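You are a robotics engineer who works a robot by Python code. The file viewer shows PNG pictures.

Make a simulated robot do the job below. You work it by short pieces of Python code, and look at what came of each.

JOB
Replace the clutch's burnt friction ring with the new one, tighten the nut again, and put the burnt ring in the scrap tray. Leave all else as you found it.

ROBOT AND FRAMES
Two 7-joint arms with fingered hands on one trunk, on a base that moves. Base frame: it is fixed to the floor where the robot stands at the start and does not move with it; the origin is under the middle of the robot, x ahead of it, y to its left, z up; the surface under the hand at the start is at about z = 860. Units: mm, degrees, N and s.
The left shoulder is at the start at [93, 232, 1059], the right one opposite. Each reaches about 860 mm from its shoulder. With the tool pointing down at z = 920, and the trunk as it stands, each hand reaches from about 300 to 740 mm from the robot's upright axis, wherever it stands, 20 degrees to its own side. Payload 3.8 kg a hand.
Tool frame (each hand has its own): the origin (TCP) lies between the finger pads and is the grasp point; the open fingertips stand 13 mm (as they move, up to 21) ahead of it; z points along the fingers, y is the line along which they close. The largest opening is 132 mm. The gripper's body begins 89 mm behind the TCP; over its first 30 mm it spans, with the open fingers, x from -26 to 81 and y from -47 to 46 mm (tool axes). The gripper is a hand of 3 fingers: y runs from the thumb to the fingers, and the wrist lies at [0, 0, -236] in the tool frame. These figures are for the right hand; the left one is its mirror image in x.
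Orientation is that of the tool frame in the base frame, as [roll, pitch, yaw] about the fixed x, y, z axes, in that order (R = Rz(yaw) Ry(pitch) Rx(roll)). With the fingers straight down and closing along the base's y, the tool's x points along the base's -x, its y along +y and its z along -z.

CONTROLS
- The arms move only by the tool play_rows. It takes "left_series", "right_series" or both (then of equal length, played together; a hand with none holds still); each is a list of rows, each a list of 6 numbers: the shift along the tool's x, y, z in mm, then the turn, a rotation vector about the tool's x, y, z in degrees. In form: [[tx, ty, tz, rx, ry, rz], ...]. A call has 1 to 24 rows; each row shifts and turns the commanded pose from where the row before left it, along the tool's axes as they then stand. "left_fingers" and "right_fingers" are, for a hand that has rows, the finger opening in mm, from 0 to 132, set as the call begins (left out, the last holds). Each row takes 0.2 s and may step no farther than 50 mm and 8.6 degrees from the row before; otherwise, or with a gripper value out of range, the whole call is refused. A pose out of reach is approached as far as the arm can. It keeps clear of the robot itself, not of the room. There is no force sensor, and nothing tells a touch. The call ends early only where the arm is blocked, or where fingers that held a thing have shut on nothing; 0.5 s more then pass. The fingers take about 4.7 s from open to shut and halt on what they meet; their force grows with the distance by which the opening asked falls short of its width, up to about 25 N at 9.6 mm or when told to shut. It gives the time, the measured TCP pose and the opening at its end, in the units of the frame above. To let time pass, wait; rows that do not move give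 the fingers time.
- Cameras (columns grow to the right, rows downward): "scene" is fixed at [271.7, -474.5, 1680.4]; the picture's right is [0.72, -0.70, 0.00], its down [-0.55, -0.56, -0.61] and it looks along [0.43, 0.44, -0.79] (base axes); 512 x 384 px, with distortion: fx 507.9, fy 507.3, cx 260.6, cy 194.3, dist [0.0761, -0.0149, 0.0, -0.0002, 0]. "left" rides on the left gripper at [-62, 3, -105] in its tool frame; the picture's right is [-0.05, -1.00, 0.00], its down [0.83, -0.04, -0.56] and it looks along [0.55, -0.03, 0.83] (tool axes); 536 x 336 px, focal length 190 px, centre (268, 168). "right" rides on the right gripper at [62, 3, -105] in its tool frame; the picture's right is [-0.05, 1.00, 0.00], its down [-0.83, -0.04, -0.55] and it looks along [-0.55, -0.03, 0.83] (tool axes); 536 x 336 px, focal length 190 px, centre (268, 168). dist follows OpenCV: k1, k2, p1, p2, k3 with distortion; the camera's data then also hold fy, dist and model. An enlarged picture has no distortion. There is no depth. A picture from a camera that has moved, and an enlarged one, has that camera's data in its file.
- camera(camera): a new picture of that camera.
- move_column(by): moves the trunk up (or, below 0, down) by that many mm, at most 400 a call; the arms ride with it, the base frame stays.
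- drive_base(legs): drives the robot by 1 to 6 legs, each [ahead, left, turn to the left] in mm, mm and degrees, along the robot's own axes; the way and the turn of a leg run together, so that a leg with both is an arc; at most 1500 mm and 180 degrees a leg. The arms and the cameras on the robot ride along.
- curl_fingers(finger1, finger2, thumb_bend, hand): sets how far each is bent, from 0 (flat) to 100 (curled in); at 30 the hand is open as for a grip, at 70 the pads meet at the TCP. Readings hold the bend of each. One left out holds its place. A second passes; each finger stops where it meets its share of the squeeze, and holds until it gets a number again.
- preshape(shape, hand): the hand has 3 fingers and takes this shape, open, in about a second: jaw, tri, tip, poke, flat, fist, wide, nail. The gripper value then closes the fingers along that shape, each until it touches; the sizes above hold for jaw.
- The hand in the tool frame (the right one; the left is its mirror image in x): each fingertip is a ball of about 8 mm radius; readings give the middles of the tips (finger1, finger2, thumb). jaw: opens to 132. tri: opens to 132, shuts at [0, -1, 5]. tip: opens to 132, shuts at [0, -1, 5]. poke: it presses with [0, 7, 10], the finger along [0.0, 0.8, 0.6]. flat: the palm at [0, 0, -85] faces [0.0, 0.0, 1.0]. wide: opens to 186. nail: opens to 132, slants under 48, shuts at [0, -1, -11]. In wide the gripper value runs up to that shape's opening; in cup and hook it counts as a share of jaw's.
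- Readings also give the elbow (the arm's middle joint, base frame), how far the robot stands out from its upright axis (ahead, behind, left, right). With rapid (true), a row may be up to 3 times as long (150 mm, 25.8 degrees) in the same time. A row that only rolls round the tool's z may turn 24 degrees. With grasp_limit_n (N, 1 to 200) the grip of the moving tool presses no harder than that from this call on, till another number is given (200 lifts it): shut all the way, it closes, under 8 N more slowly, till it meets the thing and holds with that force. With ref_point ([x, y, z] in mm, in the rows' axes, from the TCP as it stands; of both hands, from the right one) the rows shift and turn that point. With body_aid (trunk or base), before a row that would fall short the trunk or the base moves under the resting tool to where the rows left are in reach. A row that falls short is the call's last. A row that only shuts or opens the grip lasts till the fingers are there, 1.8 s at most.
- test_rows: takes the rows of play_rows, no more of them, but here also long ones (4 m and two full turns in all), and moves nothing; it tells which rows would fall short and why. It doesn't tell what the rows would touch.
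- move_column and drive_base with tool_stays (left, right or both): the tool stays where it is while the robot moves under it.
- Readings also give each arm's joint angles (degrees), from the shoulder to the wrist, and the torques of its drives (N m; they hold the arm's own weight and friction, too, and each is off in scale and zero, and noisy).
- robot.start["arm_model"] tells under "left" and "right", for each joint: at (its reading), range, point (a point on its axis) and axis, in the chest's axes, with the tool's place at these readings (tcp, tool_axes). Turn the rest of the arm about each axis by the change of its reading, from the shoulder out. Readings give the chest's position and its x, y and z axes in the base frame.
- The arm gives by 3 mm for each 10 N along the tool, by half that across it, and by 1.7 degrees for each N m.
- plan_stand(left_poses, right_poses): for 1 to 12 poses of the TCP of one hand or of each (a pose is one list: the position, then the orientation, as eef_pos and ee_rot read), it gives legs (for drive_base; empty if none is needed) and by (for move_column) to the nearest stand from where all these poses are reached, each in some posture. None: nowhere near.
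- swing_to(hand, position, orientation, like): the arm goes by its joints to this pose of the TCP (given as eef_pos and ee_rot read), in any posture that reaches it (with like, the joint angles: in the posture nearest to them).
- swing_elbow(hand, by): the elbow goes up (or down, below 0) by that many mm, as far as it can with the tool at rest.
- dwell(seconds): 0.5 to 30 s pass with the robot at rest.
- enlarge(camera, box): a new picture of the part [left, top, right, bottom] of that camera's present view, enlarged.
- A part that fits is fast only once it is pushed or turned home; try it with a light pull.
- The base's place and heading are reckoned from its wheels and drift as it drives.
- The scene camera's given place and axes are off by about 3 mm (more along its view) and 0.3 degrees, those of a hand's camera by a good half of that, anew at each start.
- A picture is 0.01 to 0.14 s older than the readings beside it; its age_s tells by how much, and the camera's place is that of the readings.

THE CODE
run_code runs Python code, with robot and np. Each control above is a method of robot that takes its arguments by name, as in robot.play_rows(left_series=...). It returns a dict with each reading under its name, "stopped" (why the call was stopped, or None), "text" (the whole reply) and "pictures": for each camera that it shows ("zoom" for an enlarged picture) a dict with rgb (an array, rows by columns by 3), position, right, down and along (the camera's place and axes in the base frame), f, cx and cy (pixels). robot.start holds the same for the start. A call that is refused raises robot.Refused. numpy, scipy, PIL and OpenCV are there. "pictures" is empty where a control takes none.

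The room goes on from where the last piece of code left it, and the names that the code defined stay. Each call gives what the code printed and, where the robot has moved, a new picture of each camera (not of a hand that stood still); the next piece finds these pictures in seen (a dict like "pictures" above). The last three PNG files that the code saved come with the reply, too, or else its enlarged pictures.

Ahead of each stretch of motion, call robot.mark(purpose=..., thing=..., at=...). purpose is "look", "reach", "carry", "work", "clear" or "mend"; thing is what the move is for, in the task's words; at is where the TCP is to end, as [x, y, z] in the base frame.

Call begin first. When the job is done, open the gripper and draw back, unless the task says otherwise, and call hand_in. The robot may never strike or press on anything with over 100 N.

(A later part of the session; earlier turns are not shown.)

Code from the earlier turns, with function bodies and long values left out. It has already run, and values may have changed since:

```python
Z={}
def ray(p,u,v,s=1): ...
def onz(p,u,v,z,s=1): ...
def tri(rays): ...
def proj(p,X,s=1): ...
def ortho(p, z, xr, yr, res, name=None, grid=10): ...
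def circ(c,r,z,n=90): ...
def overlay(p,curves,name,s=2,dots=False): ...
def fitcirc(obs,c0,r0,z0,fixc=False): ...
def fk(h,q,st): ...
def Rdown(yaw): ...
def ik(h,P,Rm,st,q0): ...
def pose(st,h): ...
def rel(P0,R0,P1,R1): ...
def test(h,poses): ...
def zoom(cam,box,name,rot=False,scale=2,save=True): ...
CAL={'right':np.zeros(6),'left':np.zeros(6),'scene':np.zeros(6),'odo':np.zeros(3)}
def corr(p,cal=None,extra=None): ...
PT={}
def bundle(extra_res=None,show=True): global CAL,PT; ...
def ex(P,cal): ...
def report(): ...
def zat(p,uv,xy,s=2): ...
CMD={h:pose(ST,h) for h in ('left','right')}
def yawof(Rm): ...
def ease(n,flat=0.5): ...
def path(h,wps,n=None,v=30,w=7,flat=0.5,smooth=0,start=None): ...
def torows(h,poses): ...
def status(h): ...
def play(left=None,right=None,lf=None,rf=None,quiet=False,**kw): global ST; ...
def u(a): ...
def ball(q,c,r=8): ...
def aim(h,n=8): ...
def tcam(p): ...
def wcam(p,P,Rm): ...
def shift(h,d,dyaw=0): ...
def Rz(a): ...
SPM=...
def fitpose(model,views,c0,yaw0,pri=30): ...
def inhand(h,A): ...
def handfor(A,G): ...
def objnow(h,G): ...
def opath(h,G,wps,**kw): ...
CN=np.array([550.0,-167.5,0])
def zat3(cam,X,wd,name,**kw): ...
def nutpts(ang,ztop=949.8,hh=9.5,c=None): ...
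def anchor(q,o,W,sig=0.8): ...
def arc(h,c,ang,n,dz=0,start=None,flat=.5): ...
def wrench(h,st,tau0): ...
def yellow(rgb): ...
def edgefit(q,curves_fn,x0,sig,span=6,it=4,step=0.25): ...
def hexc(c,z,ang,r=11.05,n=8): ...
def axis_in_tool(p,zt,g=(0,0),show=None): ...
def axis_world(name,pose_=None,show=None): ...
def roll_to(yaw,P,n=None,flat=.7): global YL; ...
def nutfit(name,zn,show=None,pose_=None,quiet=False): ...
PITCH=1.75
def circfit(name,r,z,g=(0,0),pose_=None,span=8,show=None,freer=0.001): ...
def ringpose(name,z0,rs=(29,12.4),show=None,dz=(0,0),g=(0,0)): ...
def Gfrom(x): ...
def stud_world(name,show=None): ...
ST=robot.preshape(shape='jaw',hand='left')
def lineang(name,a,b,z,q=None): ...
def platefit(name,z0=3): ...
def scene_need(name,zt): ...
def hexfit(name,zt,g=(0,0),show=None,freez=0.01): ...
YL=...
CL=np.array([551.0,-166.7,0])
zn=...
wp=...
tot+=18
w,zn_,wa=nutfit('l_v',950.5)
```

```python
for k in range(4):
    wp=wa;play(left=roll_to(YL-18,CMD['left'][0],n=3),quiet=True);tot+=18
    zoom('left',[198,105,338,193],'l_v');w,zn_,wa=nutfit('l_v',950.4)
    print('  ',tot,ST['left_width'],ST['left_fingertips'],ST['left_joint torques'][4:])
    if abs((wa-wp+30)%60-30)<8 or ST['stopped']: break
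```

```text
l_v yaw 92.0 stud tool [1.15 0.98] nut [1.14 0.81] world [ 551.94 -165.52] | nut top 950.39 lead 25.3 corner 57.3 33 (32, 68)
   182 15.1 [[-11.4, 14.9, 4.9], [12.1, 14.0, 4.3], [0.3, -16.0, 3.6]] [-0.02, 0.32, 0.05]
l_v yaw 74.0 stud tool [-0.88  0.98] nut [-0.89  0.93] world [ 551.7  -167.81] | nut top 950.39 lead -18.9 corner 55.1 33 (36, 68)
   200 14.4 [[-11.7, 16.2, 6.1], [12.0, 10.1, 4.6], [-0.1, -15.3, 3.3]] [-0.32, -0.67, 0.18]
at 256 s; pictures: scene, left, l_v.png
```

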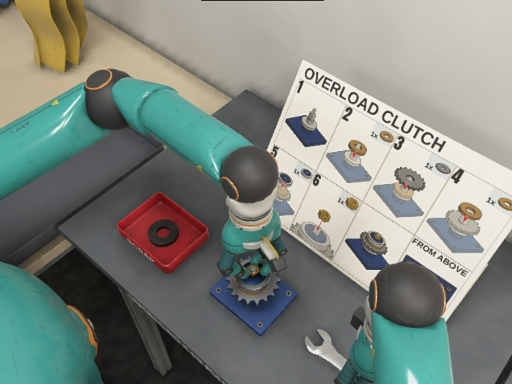

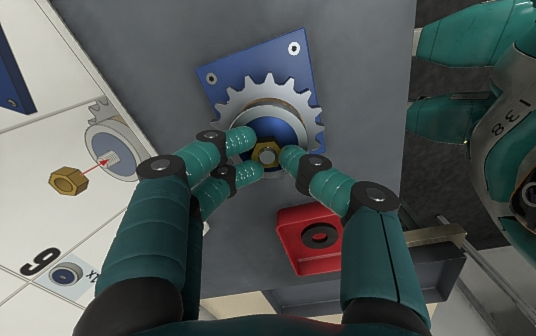

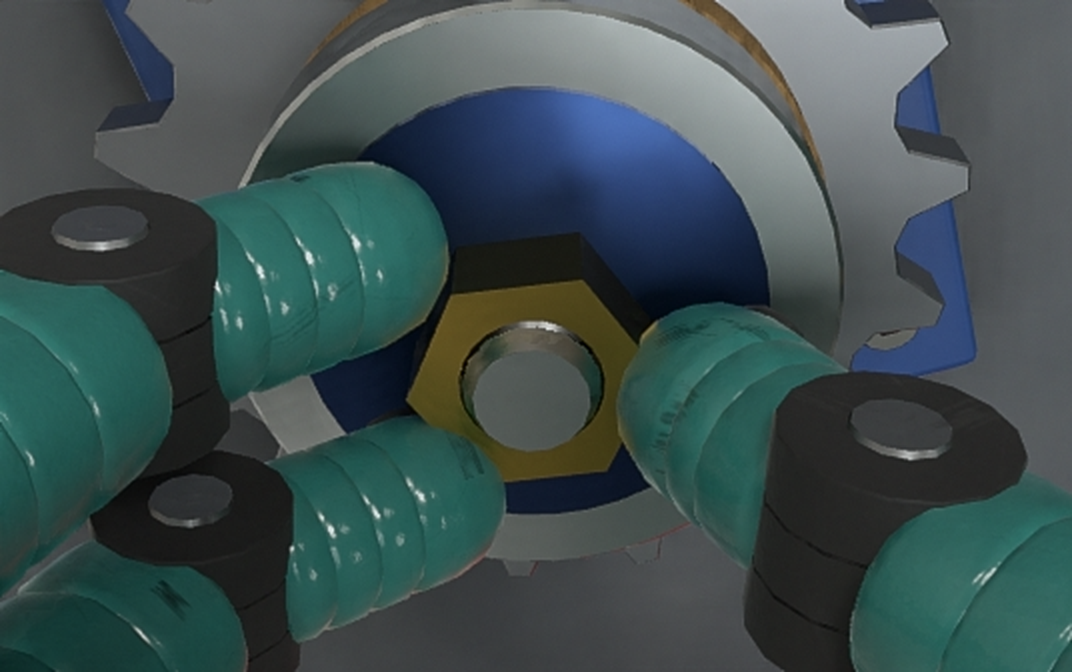

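```python
sq=corr(Z['s_fall']);Wf={k:onz(sq,*uv,866.8,2) for k,uv in dict(j1=(367,125),j2=(455,247),j4=(338,320),j5=(249,197)).items()}
m=(Wf['j2']+Wf['j4'])/2;d=(Wf['j1']+Wf['j5'])/2-m;aF=np.degrees(np.arctan2(d[1],d[0]));cF=m+5.6*u(aF);print(cF,aF)
ortho(corr(Z['r_fall']),865.5,(520,600),(-520,-360),0.2,'o_fall',10)
RH=np.array([[-1,0,0],[0,0,1],[0,1,0.]]).T;LH=np.array([[-1,0,0],[0,0,-1],[0,-1,0.]]).T
dy=np.array([0,115,0.])
print(test('right',[(np.array([560,-420,900])+dy,Rdown(275)),(np.array([636,-283,945])+dy,Rdown(310)),(np.array([570,-280,945])+dy,Rdown(275)),(np.array([550,-330,1000])+dy,Rdown(240)),(np.array([520,-290,1025])+dy,RH)]))
print(test('left',[(np.array([590,30,1060])+dy,Rdown(180)),(np.array([553,-200,1030])+dy,LH),(np.array([553,-285,1025])+dy,LH),(np.array([540,-350,1000])+dy,Rdown(220)),(np.array([533,-384,874])+dy,Rdown(262))]))
st=dict(ST);st['chest position']=np.array(st['chest position'])-dy
for h,P,Rm in [('right',[520,-290,1025],RH),('left',[553,-285,1025],LH),('left',[533,-384,874],Rdown(262))]:
    q,e=ik(h,np.array(P),Rm,st,np.array(ST[h+'_joint angles']));print(h,np.round(q),round(e,1),np.round(fk(h,q,st)[2]))
```

```text
[ 566.89 -302.24  866.8 ] 78.07148158801452
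right [ 520. -175. 1025.] right hand would fall short: row 2, 3, 4, 5 (row 2: the arm would meet the other arm; short by 56.0 mm and 12.0 degrees; another posture of the arm reaches the last pose; with body_aid the robot looks for a place from which the rows are in reach)
right hand would fall short: row 2, 3, 4, 5 (row 2: the arm would meet the other arm; short by 56.0 mm and 12.0 degrees; another posture of the arm reaches the last pose; with body_aid the robot looks for a place from which the rows are in reach)
right fingertips at the last pose, as now bent (base frame): [[508.0, -186.0, 1028.0], [532.0, -186.0, 1028.0], [520.0, -191.0, 1022.0]]
left [ 533. -269.  874.] every row is in reach
every row is in reach
left fingertips at the last pose, as now bent (base frame): [[519.0, -256.0, 867.0], [521.0, -281.0, 869.0], [548.0, -273.0, 870.0]]
right [ 86. 108. -69. 128.  22.  49.  64.] 0.0 [ 297. -701. 1121.]
left [ 70.  30. -24. 120. -94.  46. -19.] 0.0 [455. 160. 834.]
left [ 132.    3.  -73.   65.  -83.   92. -278.] 0.0 [ 502.  -87. 1095.]
at 256 s; pictures: scene, o_fall.png
```

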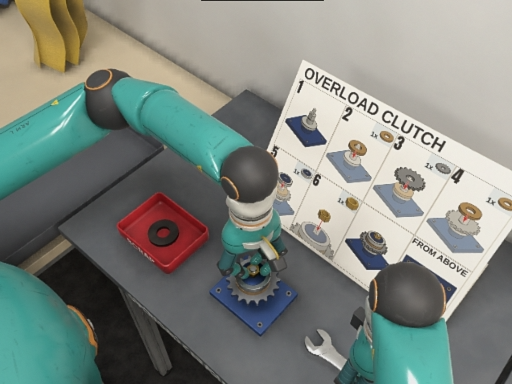

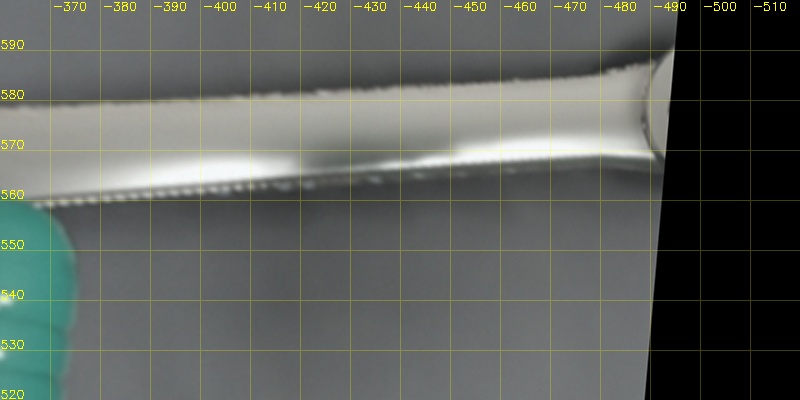

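```python
import inspect
print(ST['text'])
print(CMD)
print(CAL)
print(SPM)
r=robot.camera(camera='scene')
from PIL import Image
Image.fromarray(r['pictures']['scene']['rgb']).resize((1024,768),Image.LANCZOS).save('scene.png')
```

```text
t: 256.1
left_eef_pos: [551.6, -165.7, 954.2]
left_ee_rot: [179.8, -0.2, 74.1]
left_width: 14.4
left_shape: jaw
left_bend: [65.0, 69.0, 65.0]
left_fingertips: [[-11.7, 16.2, 6.1], [12.0, 10.1, 4.6], [-0.1, -15.3, 3.3]]
left_joint angles: [132.8, 22.5, -67.7, 83.8, -77.7, 99.5, -103.9]
left_joint torques: [16.69, 7.24, 4.13, -1.56, -0.32, -0.67, 0.18]
left_elbow: [530.6, 127.5, 1138.1]
right_eef_pos: [546.4, -402.8, 965.8]
right_ee_rot: [-179.7, 0.2, -91.9]
right_width: 0.0
right_shape: nail
right_bend: [76.0, 76.0, 91.0]
right_fingertips: [[12.6, 3.0, -10.9], [-12.2, 3.1, -10.5], [0.1, -2.7, -15.9]]
right_joint angles: [103.1, 105.5, -52.5, 116.8, -67.9, 99.9, 43.9]
right_joint torques: [6.57, 6.41, 5.95, -1.33, 0.05, 0.09, 0.21]
right_elbow: [313.1, -579.9, 1135.9]
left joints allow a turn about the tool's z of: [70.0, -300.0]
trunk travel left (down, up): [-346.0, 135.0]
robot x, y, heading: [128.3, -40.5, 0.3]
stands out: [481.0, 280.0, 304.0, 608.0]
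chest position: [177.8, -44.1, 1046.2]
chest axes: [[0.872, 0.0041, -0.4894], [-0.0049, 1.0, -0.0003], [0.4894, 0.0027, 0.8721]]
{'left': (array([ 551. , -166.7,  953.9]), array([[ 0.28,  0.96,  0.  ],
       [ 0.96, -0.28, -0.  ],
       [-0.  ,  0.  , -1.  ]])), 'right': (array([ 545.6, -403.6,  964.3]), array([[-0.03, -1.  ,  0.  ],
       [-1.  ,  0.03,  0.01],
       [-0.01, -0.  , -1.  ]]))}
{'right': array([ 0.62, -0.03,  2.12,  0.02,  0.08,  0.14]), 'left': array([-0.58, -1.08,  0.23,  0.07,  0.07, -0.07]), 'scene': array([-1.15, -0.24,  0.64, -0.02, -0.06, -0.09]), 'odo': array([0.35, 1.28, 0.07])}
{'j1': (15.3, -10.2, 3.5), 'j2': (-5.6, -9.75, 3.5), 'j4': (-5.6, 9.75, 3.5), 'j5': (15.3, 10.2, 3.5), 'j3': (-11.2, 0, 3.5), 'G': (-132.1, 33.2, 2.8), 'j1b': (15.3, -10.2, -3.5), 'j4b': (-5.6, 9.75, -3.5), 'j5b': (15.3, 10.2, -3.5), 'j2b': (-5.6, -9.75, -3.5)}
at 256 s; pictures: scene.png
```

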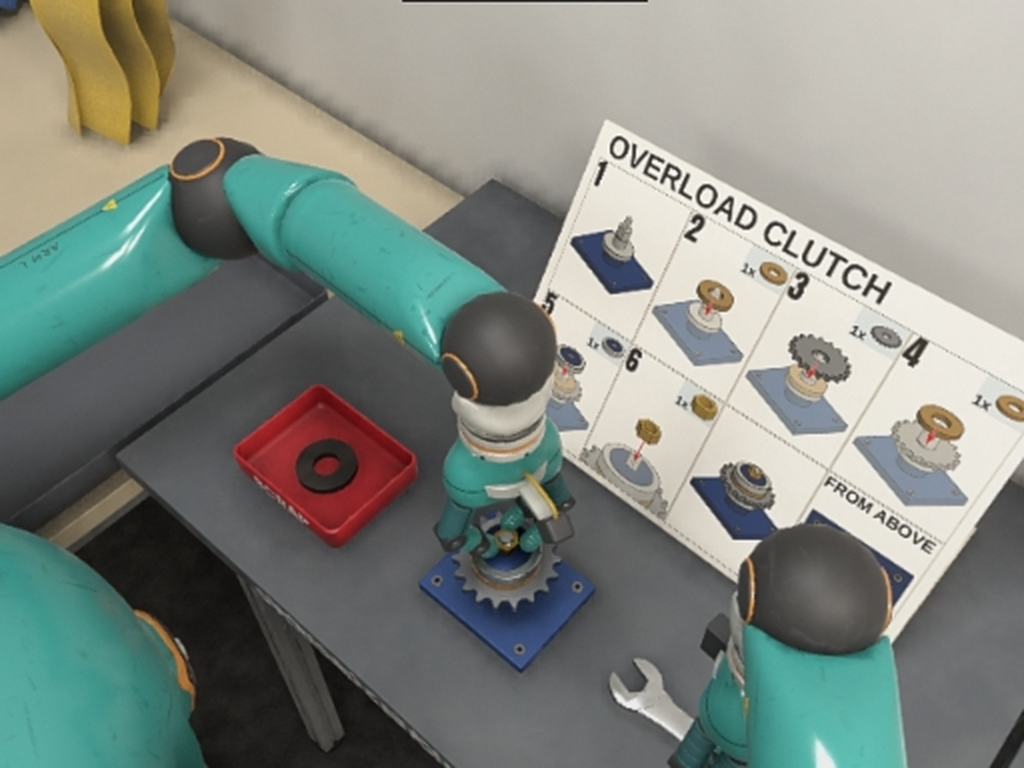

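```python
CMD['right']=(aim('right').mean(0),CMD['right'][1]);print(CMD['right'][0])
robot.mark(purpose='clear',thing='nut',at=[590,30,1060])
play(left=[CMD['left']]*1,lf=27)
Lp=path('left',[((551,-166.7,1000),Rdown(74)),((590,30,1060),Rdown(180))],n=22,smooth=1.0,v=22)
print(np.round([p[0] for p in Lp],0)[:8],[round(yawof(p[1])) for p in Lp])
print(np.abs(np.array(torows('left',Lp))).max(0))
```

```text
[ 546.68 -402.81  965.32]
left t 257.2 pos [ 552.  -167.6  954. ] yaw 74.0 | err [ 1.  -0.9  0.1] [ 0.07 -0.12 -0.  ] | w 28.0 stop None
   tips [[-12.3, 22.1, 6.3], [12.2, 21.8, 5.1], [0.3, -23.4, 3.7]] bend [62.0, 62.0, 61.0] 
   q [132.9, 22.4, -67.7, 83.5, -77.6, 99.4, -104.0] tau [17.91, 7.08, 4.33, -1.16, 0.14, -0.19, 0.18]
[[ 551. -167.  956.]
 [ 551. -167.  962.]
 [ 551. -167.  973.]
 [ 551. -166.  986.]
 [ 552. -161.  998.]
 [ 554. -150. 1005.]
 [ 557. -136. 1009.]
 [ 560. -123. 1013.]] [74, 74, 74, 74, 77, 83, 90, 98, 105, 112, 120, 127, 134, 142, 149, 156, 163, 169, 174, 177, 179, 180]
[13.76 13.46 13.4   0.    0.    7.29]
at 257 s; pictures: scene, left
```

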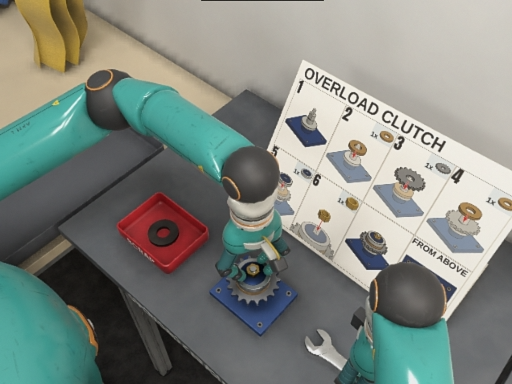

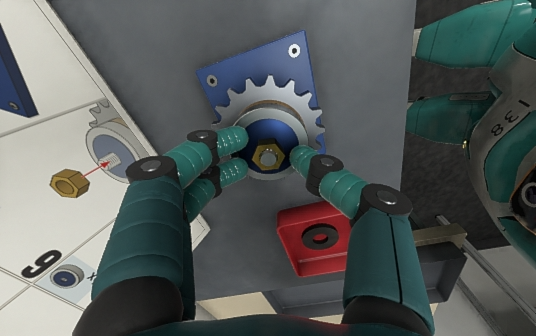

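```python
robot.mark(purpose='mend',thing='spanner',at=[571.2,-400,880])
Rp=path('right',[((571.2,-400,880),Rdown(273.7))],n=22)
play(left=Lp,right=Rp,rf=27,grasp_limit_n=200)
p=zat3('right',(571,-400,862),260,'a1')
p=zat3('right',(567,-305,862),140,'a2')
p=zat3('scene',(567,-330,862),150,'a3')
```

```text
left t 262.1 pos [ 590.3   27.8 1060.6] yaw 180.1 | err [ 0.3 -2.2  0.6] [ 0.3 -0.5  0.1] | w 27.5 stop None
   tips [[-12.3, 22.1, 6.3], [12.4, 21.4, 5.1], [0.3, -23.4, 3.7]] bend [62.0, 62.0, 61.0] 
   q [145.6, 56.4, -78.3, 94.7, -59.9, 101.4, -16.6] tau [16.26, 4.17, 3.73, -2.38, 0.14, -0.06, 0.16]
right t 262.1 pos [ 571.9 -399.4  879.1] yaw 273.6 | err [ 0.7  0.6 -0.9] [ 0.11 -0.19 -0.1 ] | w 26.0 stop None
   tips [[11.7, 22.0, -11.6], [-11.9, 21.2, -10.9], [0.0, -21.7, -11.7]] bend [67.0, 67.0, 50.0] 
   q [94.1, 101.6, -57.3, 117.6, -76.7, 88.5, 38.4] tau [7.0, 9.15, 6.4, -0.94, 0.04, 0.05, 0.17]
at 262 s; pictures: scene, right, left, a1.png, a2.png, a3.png
```

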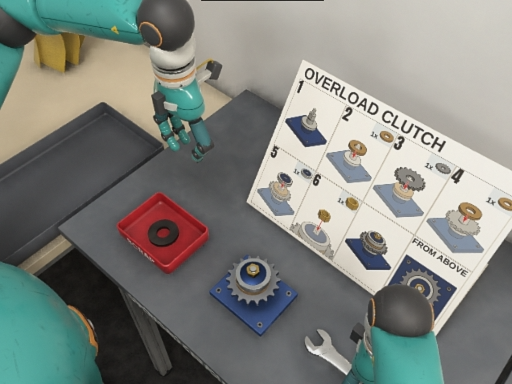

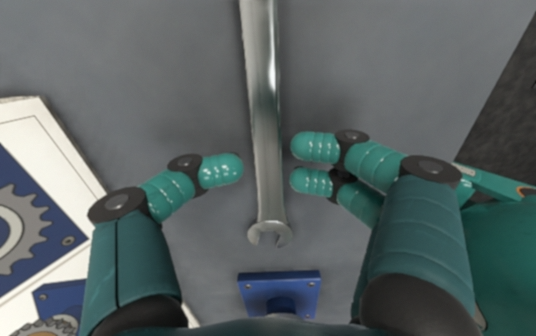

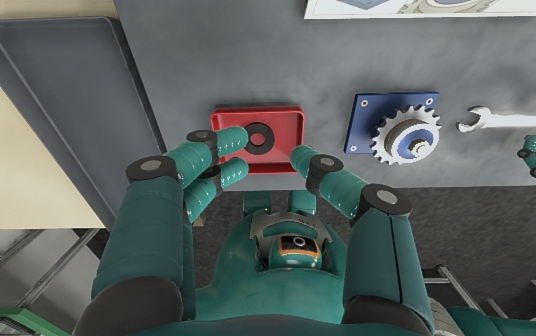

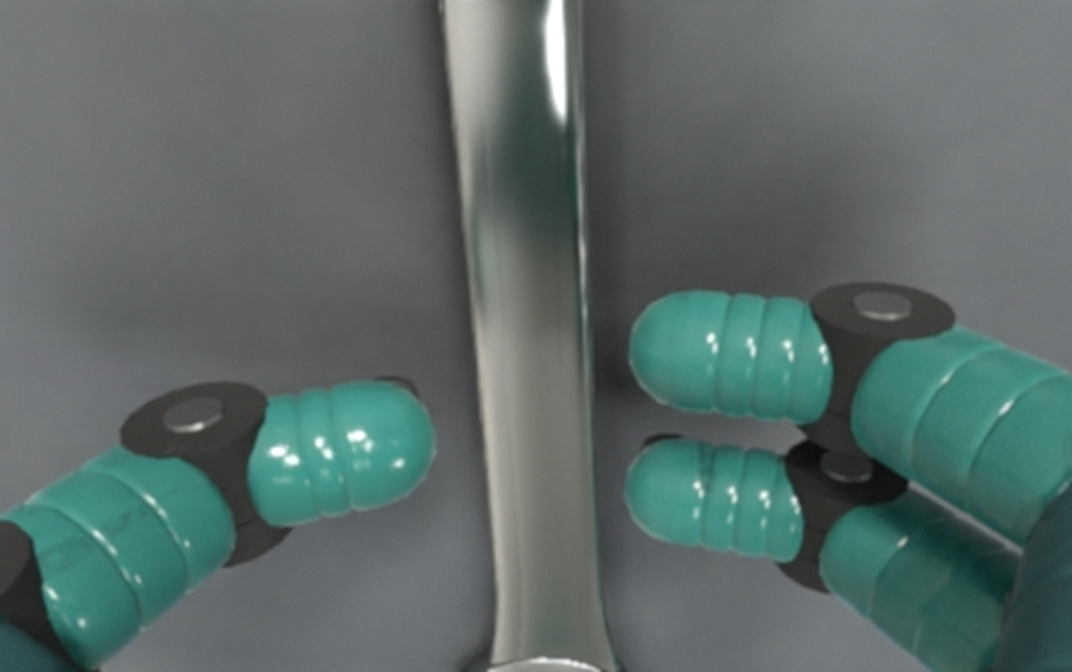

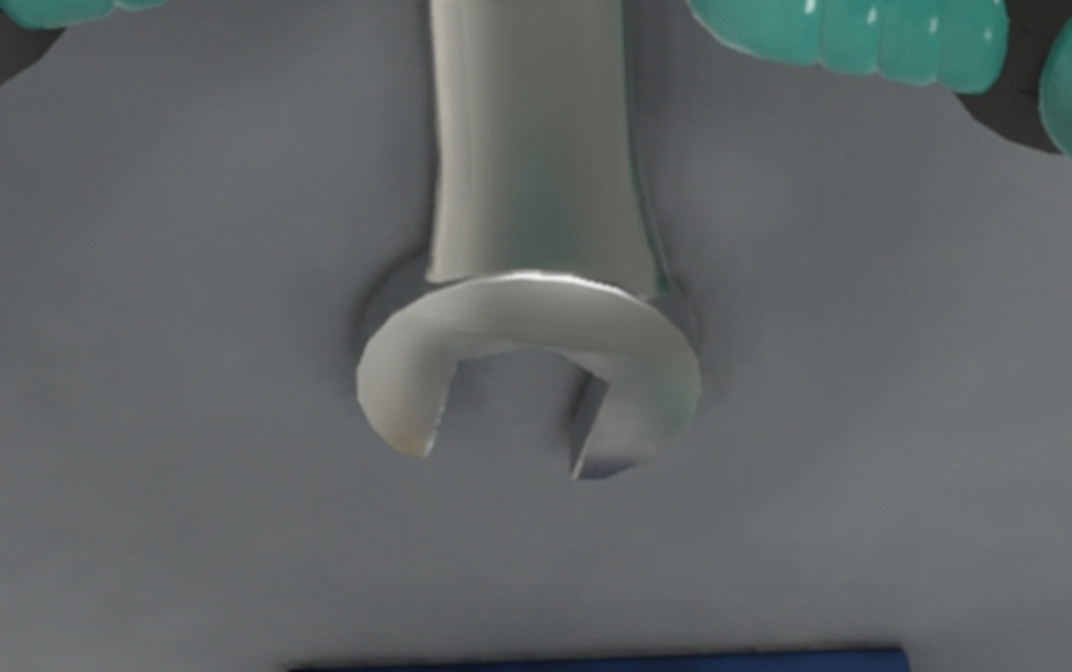

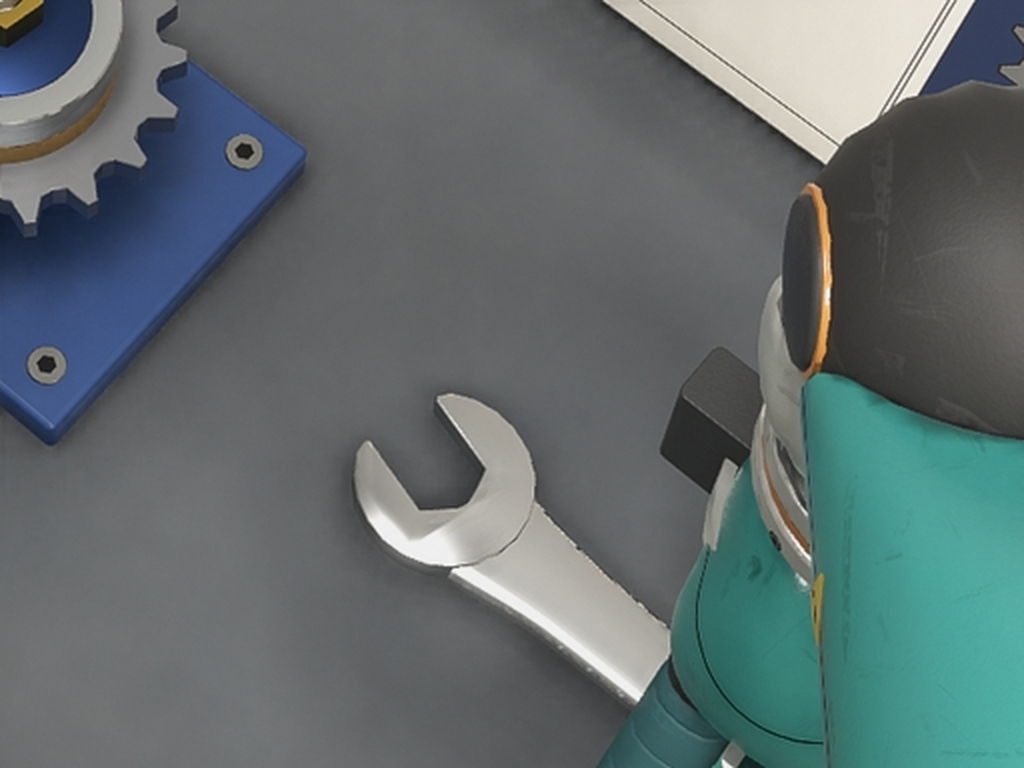

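```python
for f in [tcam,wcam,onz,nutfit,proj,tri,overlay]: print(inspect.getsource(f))
q=wcam(Z['a1'],*CMD['right'])
for a,b in [((442,0),(581,0)),((470,280),(589,280)),((490,480),(596,480)),((497,620),(604,620))]:
    A=onz(q,a,864,2);B=onz(q,b,864,2);print(A,B,(A+B)/2,np.linalg.norm(A-B))
```

```text
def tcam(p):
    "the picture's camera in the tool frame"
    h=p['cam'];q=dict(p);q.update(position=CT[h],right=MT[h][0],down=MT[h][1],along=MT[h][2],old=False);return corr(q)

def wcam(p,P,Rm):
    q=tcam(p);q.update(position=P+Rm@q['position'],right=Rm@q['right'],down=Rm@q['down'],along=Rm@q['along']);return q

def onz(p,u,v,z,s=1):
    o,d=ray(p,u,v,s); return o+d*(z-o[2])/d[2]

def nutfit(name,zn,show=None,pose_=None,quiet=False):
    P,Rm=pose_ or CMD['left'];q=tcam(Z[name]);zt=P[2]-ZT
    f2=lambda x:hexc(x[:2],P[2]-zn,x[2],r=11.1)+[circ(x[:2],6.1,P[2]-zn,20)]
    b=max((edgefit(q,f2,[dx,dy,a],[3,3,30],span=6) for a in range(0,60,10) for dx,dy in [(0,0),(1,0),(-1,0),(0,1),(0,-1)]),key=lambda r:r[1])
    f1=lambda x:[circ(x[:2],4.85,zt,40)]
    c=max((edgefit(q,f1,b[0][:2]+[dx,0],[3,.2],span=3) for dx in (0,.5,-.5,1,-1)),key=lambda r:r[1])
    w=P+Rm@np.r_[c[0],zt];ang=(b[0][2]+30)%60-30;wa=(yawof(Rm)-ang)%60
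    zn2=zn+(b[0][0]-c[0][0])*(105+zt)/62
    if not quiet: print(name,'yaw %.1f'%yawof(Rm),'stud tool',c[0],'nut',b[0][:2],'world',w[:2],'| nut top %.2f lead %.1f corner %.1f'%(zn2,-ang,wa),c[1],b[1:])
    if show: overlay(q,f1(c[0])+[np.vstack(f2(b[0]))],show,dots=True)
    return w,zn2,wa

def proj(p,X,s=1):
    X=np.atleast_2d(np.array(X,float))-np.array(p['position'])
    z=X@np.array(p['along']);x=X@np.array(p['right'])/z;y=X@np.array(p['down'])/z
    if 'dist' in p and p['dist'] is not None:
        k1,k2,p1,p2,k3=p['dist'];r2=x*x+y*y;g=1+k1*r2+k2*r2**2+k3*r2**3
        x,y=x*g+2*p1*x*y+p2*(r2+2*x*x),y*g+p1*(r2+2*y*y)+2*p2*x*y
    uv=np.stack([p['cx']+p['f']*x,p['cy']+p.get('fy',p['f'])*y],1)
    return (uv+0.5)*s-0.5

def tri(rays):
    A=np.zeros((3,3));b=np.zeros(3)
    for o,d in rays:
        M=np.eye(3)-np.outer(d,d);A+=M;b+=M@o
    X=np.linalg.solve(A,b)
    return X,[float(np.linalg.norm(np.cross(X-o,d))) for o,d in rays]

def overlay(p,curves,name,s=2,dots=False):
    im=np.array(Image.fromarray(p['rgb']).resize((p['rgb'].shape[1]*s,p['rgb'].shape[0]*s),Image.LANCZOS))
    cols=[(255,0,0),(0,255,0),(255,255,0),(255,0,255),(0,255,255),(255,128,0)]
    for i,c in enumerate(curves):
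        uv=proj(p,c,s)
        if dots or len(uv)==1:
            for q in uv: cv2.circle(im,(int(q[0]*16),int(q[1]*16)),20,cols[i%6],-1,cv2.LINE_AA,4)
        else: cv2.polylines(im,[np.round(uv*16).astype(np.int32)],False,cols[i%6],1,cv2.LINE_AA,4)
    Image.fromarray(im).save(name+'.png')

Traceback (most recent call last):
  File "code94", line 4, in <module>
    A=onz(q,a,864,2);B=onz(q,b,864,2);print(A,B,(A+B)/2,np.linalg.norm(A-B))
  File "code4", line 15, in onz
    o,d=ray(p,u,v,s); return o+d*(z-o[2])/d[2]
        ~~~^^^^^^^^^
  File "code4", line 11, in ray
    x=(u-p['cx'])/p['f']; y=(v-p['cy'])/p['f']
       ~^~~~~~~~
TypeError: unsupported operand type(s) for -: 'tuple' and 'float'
at 262 s; pictures: none, as the robot has not moved
```

```python
for a,b in [((442,0),(581,0)),((470,280),(589,280)),((490,480),(596,480)),((497,620),(604,620))]:
    A=onz(q,*a,864,2);B=onz(q,*b,864,2);print(A,B,(A+B)/2,np.linalg.norm(A-B))
q2=wcam(Z['a2'],*CMD['right'])
o2={'j1':(428,457),'j2':(456,361),'j4':(609,381),'j5':(577,478)}
o3={'j1':(436,398),'j2':(484,468),'j4':(418,509),'j5':(369,441),'j3':(466,506)}
A_=fitpose(SPM,[(q2,o2),(corr(Z['a3']),o3)],(567,-302,863),78)
print(PT)
p=zat3('scene',(550,-167,945),60,'a4')
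p=zat3('left',(550,-167,945),90,'a5')
```

```text
[ 584.   -451.93  864.  ] [ 565.51 -452.14  864.  ] [ 574.75 -452.03  864.  ] 18.4947209136698
[ 581.69 -412.6   864.  ] [ 562.53 -412.81  864.  ] [ 572.11 -412.71  864.  ] 19.15419947540919
[ 579.34 -372.63  864.  ] [ 559.27 -372.85  864.  ] [ 569.3  -372.74  864.  ] 20.06787566117507
[ 578.64 -335.07  864.  ] [ 555.53 -335.32  864.  ] [ 567.09 -335.2   864.  ] 23.107036386142553
pos [ 567.87 -301.65  862.55] rpy [ 0.2   0.33 78.38] res 5.7
{'A': array([ 508.28, -122.32,  871.66]), 'B': array([ 516.15, -218.47,  871.66]), 'C': array([ 592.27, -212.26,  871.66]), 'T': array([ 550.25, -167.26,  952.26]), 'n3': array([ 539.21, -168.31,  949.68]), 'n2': array([ 543.8 , -158.17,  949.73]), 'n1': array([ 554.82, -156.86,  949.76]), 'n0': array([ 561.59, -166.15,  949.76]), 'n5': array([ 556.79, -176.54,  949.78]), 'n4': array([ 545.95, -177.58,  949.76]), 'D': array([ 584.21, -116.04,  871.66]), 'j1': array([ 550.2 , -289.24,  866.15]), 'j2': array([ 552.46, -310.11,  866.87]), 'j4': array([ 533.26, -312.86,  866.81]), 'j5': array([ 529.99, -292.02,  865.94]), 'G': array([ 527.11, -441.46,  867.49])}
at 262 s; pictures: a4.png, a5.png
```

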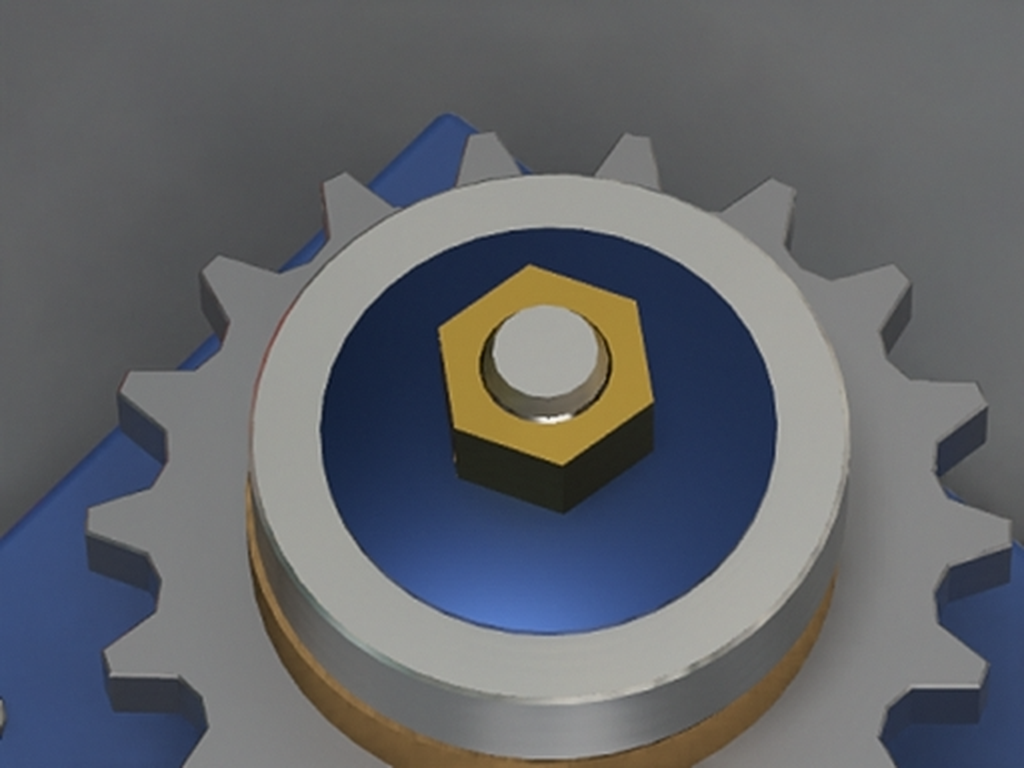

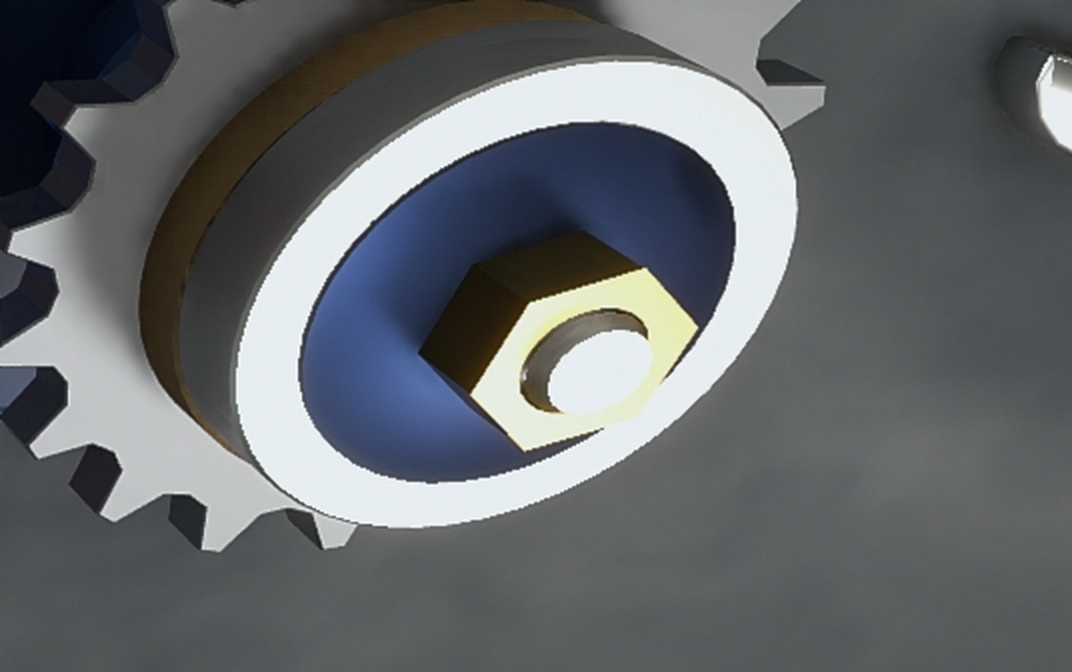

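```python
def hexang(name,pts,z=949.8):
    q=corr(Z[name]);W=np.array([onz(q,*a,z,2) for a in pts]);c=W.mean(0)
    a=np.degrees(np.angle(np.exp(6j*np.arctan2(W[:,1]-c[1],W[:,0]-c[0])).mean()))/6%60
    print('centre',c,'r',np.linalg.norm(W-c,axis=1).mean(),'ang',a);return a
hexang('a4',[(531,264),(635,299),(654,401),(563,467),(455,431),(439,329)])
robot.mark(purpose='mend',thing='spanner',at=[571.2,-400,857.3])
ok=play(right=path('right',[((571.2,-400,857.3),Rdown(273.7))],n=5))
if ok: ok=play(right=[shift('right',(0,0,.5))]*4,rf=0,grasp_limit_n=200)
if ok:
    robot.mark(purpose='carry',thing='spanner',at=[571.2,-400,866])
    ok=play(right=[shift('right',(0,0,2*(k+1)/6)) for k in range(6)]+[shift('right',(0,0,2+k+1)) for k in range(6)])
p=zat3('right',(571,-400,868),260,'a1')
p=zat3('right',(567,-305,868),140,'a2')
p=zat3('scene',(567,-330,868),150,'a3')
```

```text
centre [ 550.46 -167.17  949.8 ] r 11.11316428110321 ang 55.123881243440024
right t 263.4 pos [ 571.3 -401.   857. ] yaw 273.6 | err [ 0.1 -1.  -0.3] [ 0.11 -0.09 -0.1 ] | w 26.1 stop None
   tips [[12.0, 21.0, -11.6], [-11.9, 21.2, -10.9], [0.0, -21.7, -11.7]] bend [67.0, 67.0, 50.0] 
   q [91.4, 101.4, -58.5, 118.2, -78.8, 85.3, 38.4] tau [6.74, 8.75, 6.3, -0.93, -0.08, 0.0, 0.23]
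right t 265.0 pos [ 570.7 -399.8  859. ] yaw 273.5 | err [-0.5  0.2  1.2] [ 0.11 -0.19 -0.2 ] | w 14.6 stop None
   tips [[12.4, 14.4, -12.8], [-12.5, 15.2, -11.2], [0.1, -15.5, -12.9]] bend [72.0, 72.0, 55.0] 
   q [91.6, 101.4, -58.4, 118.2, -78.7, 85.4, 38.4] tau [6.81, 9.21, 5.33, -1.02, 0.13, -0.05, 0.18]
right t 267.9 pos [ 571.9 -400.5  865.4] yaw 273.6 | err [ 0.7 -0.5 -0.4] [ 0.11 -0.19 -0.1 ] | w 12.0 stop None
   tips [[12.4, 13.9, -10.2], [-11.3, 14.4, -10.3], [-0.3, -16.0, -12.1]] bend [72.0, 71.0, 56.0] 
   q [92.1, 101.5, -57.8, 118.1, -78.1, 86.4, 38.5] tau [7.73, 10.2, 7.03, -0.89, -0.01, 0.05, 0.21]
at 268 s; pictures: scene, right, a1.png, a2.png, a3.png
```

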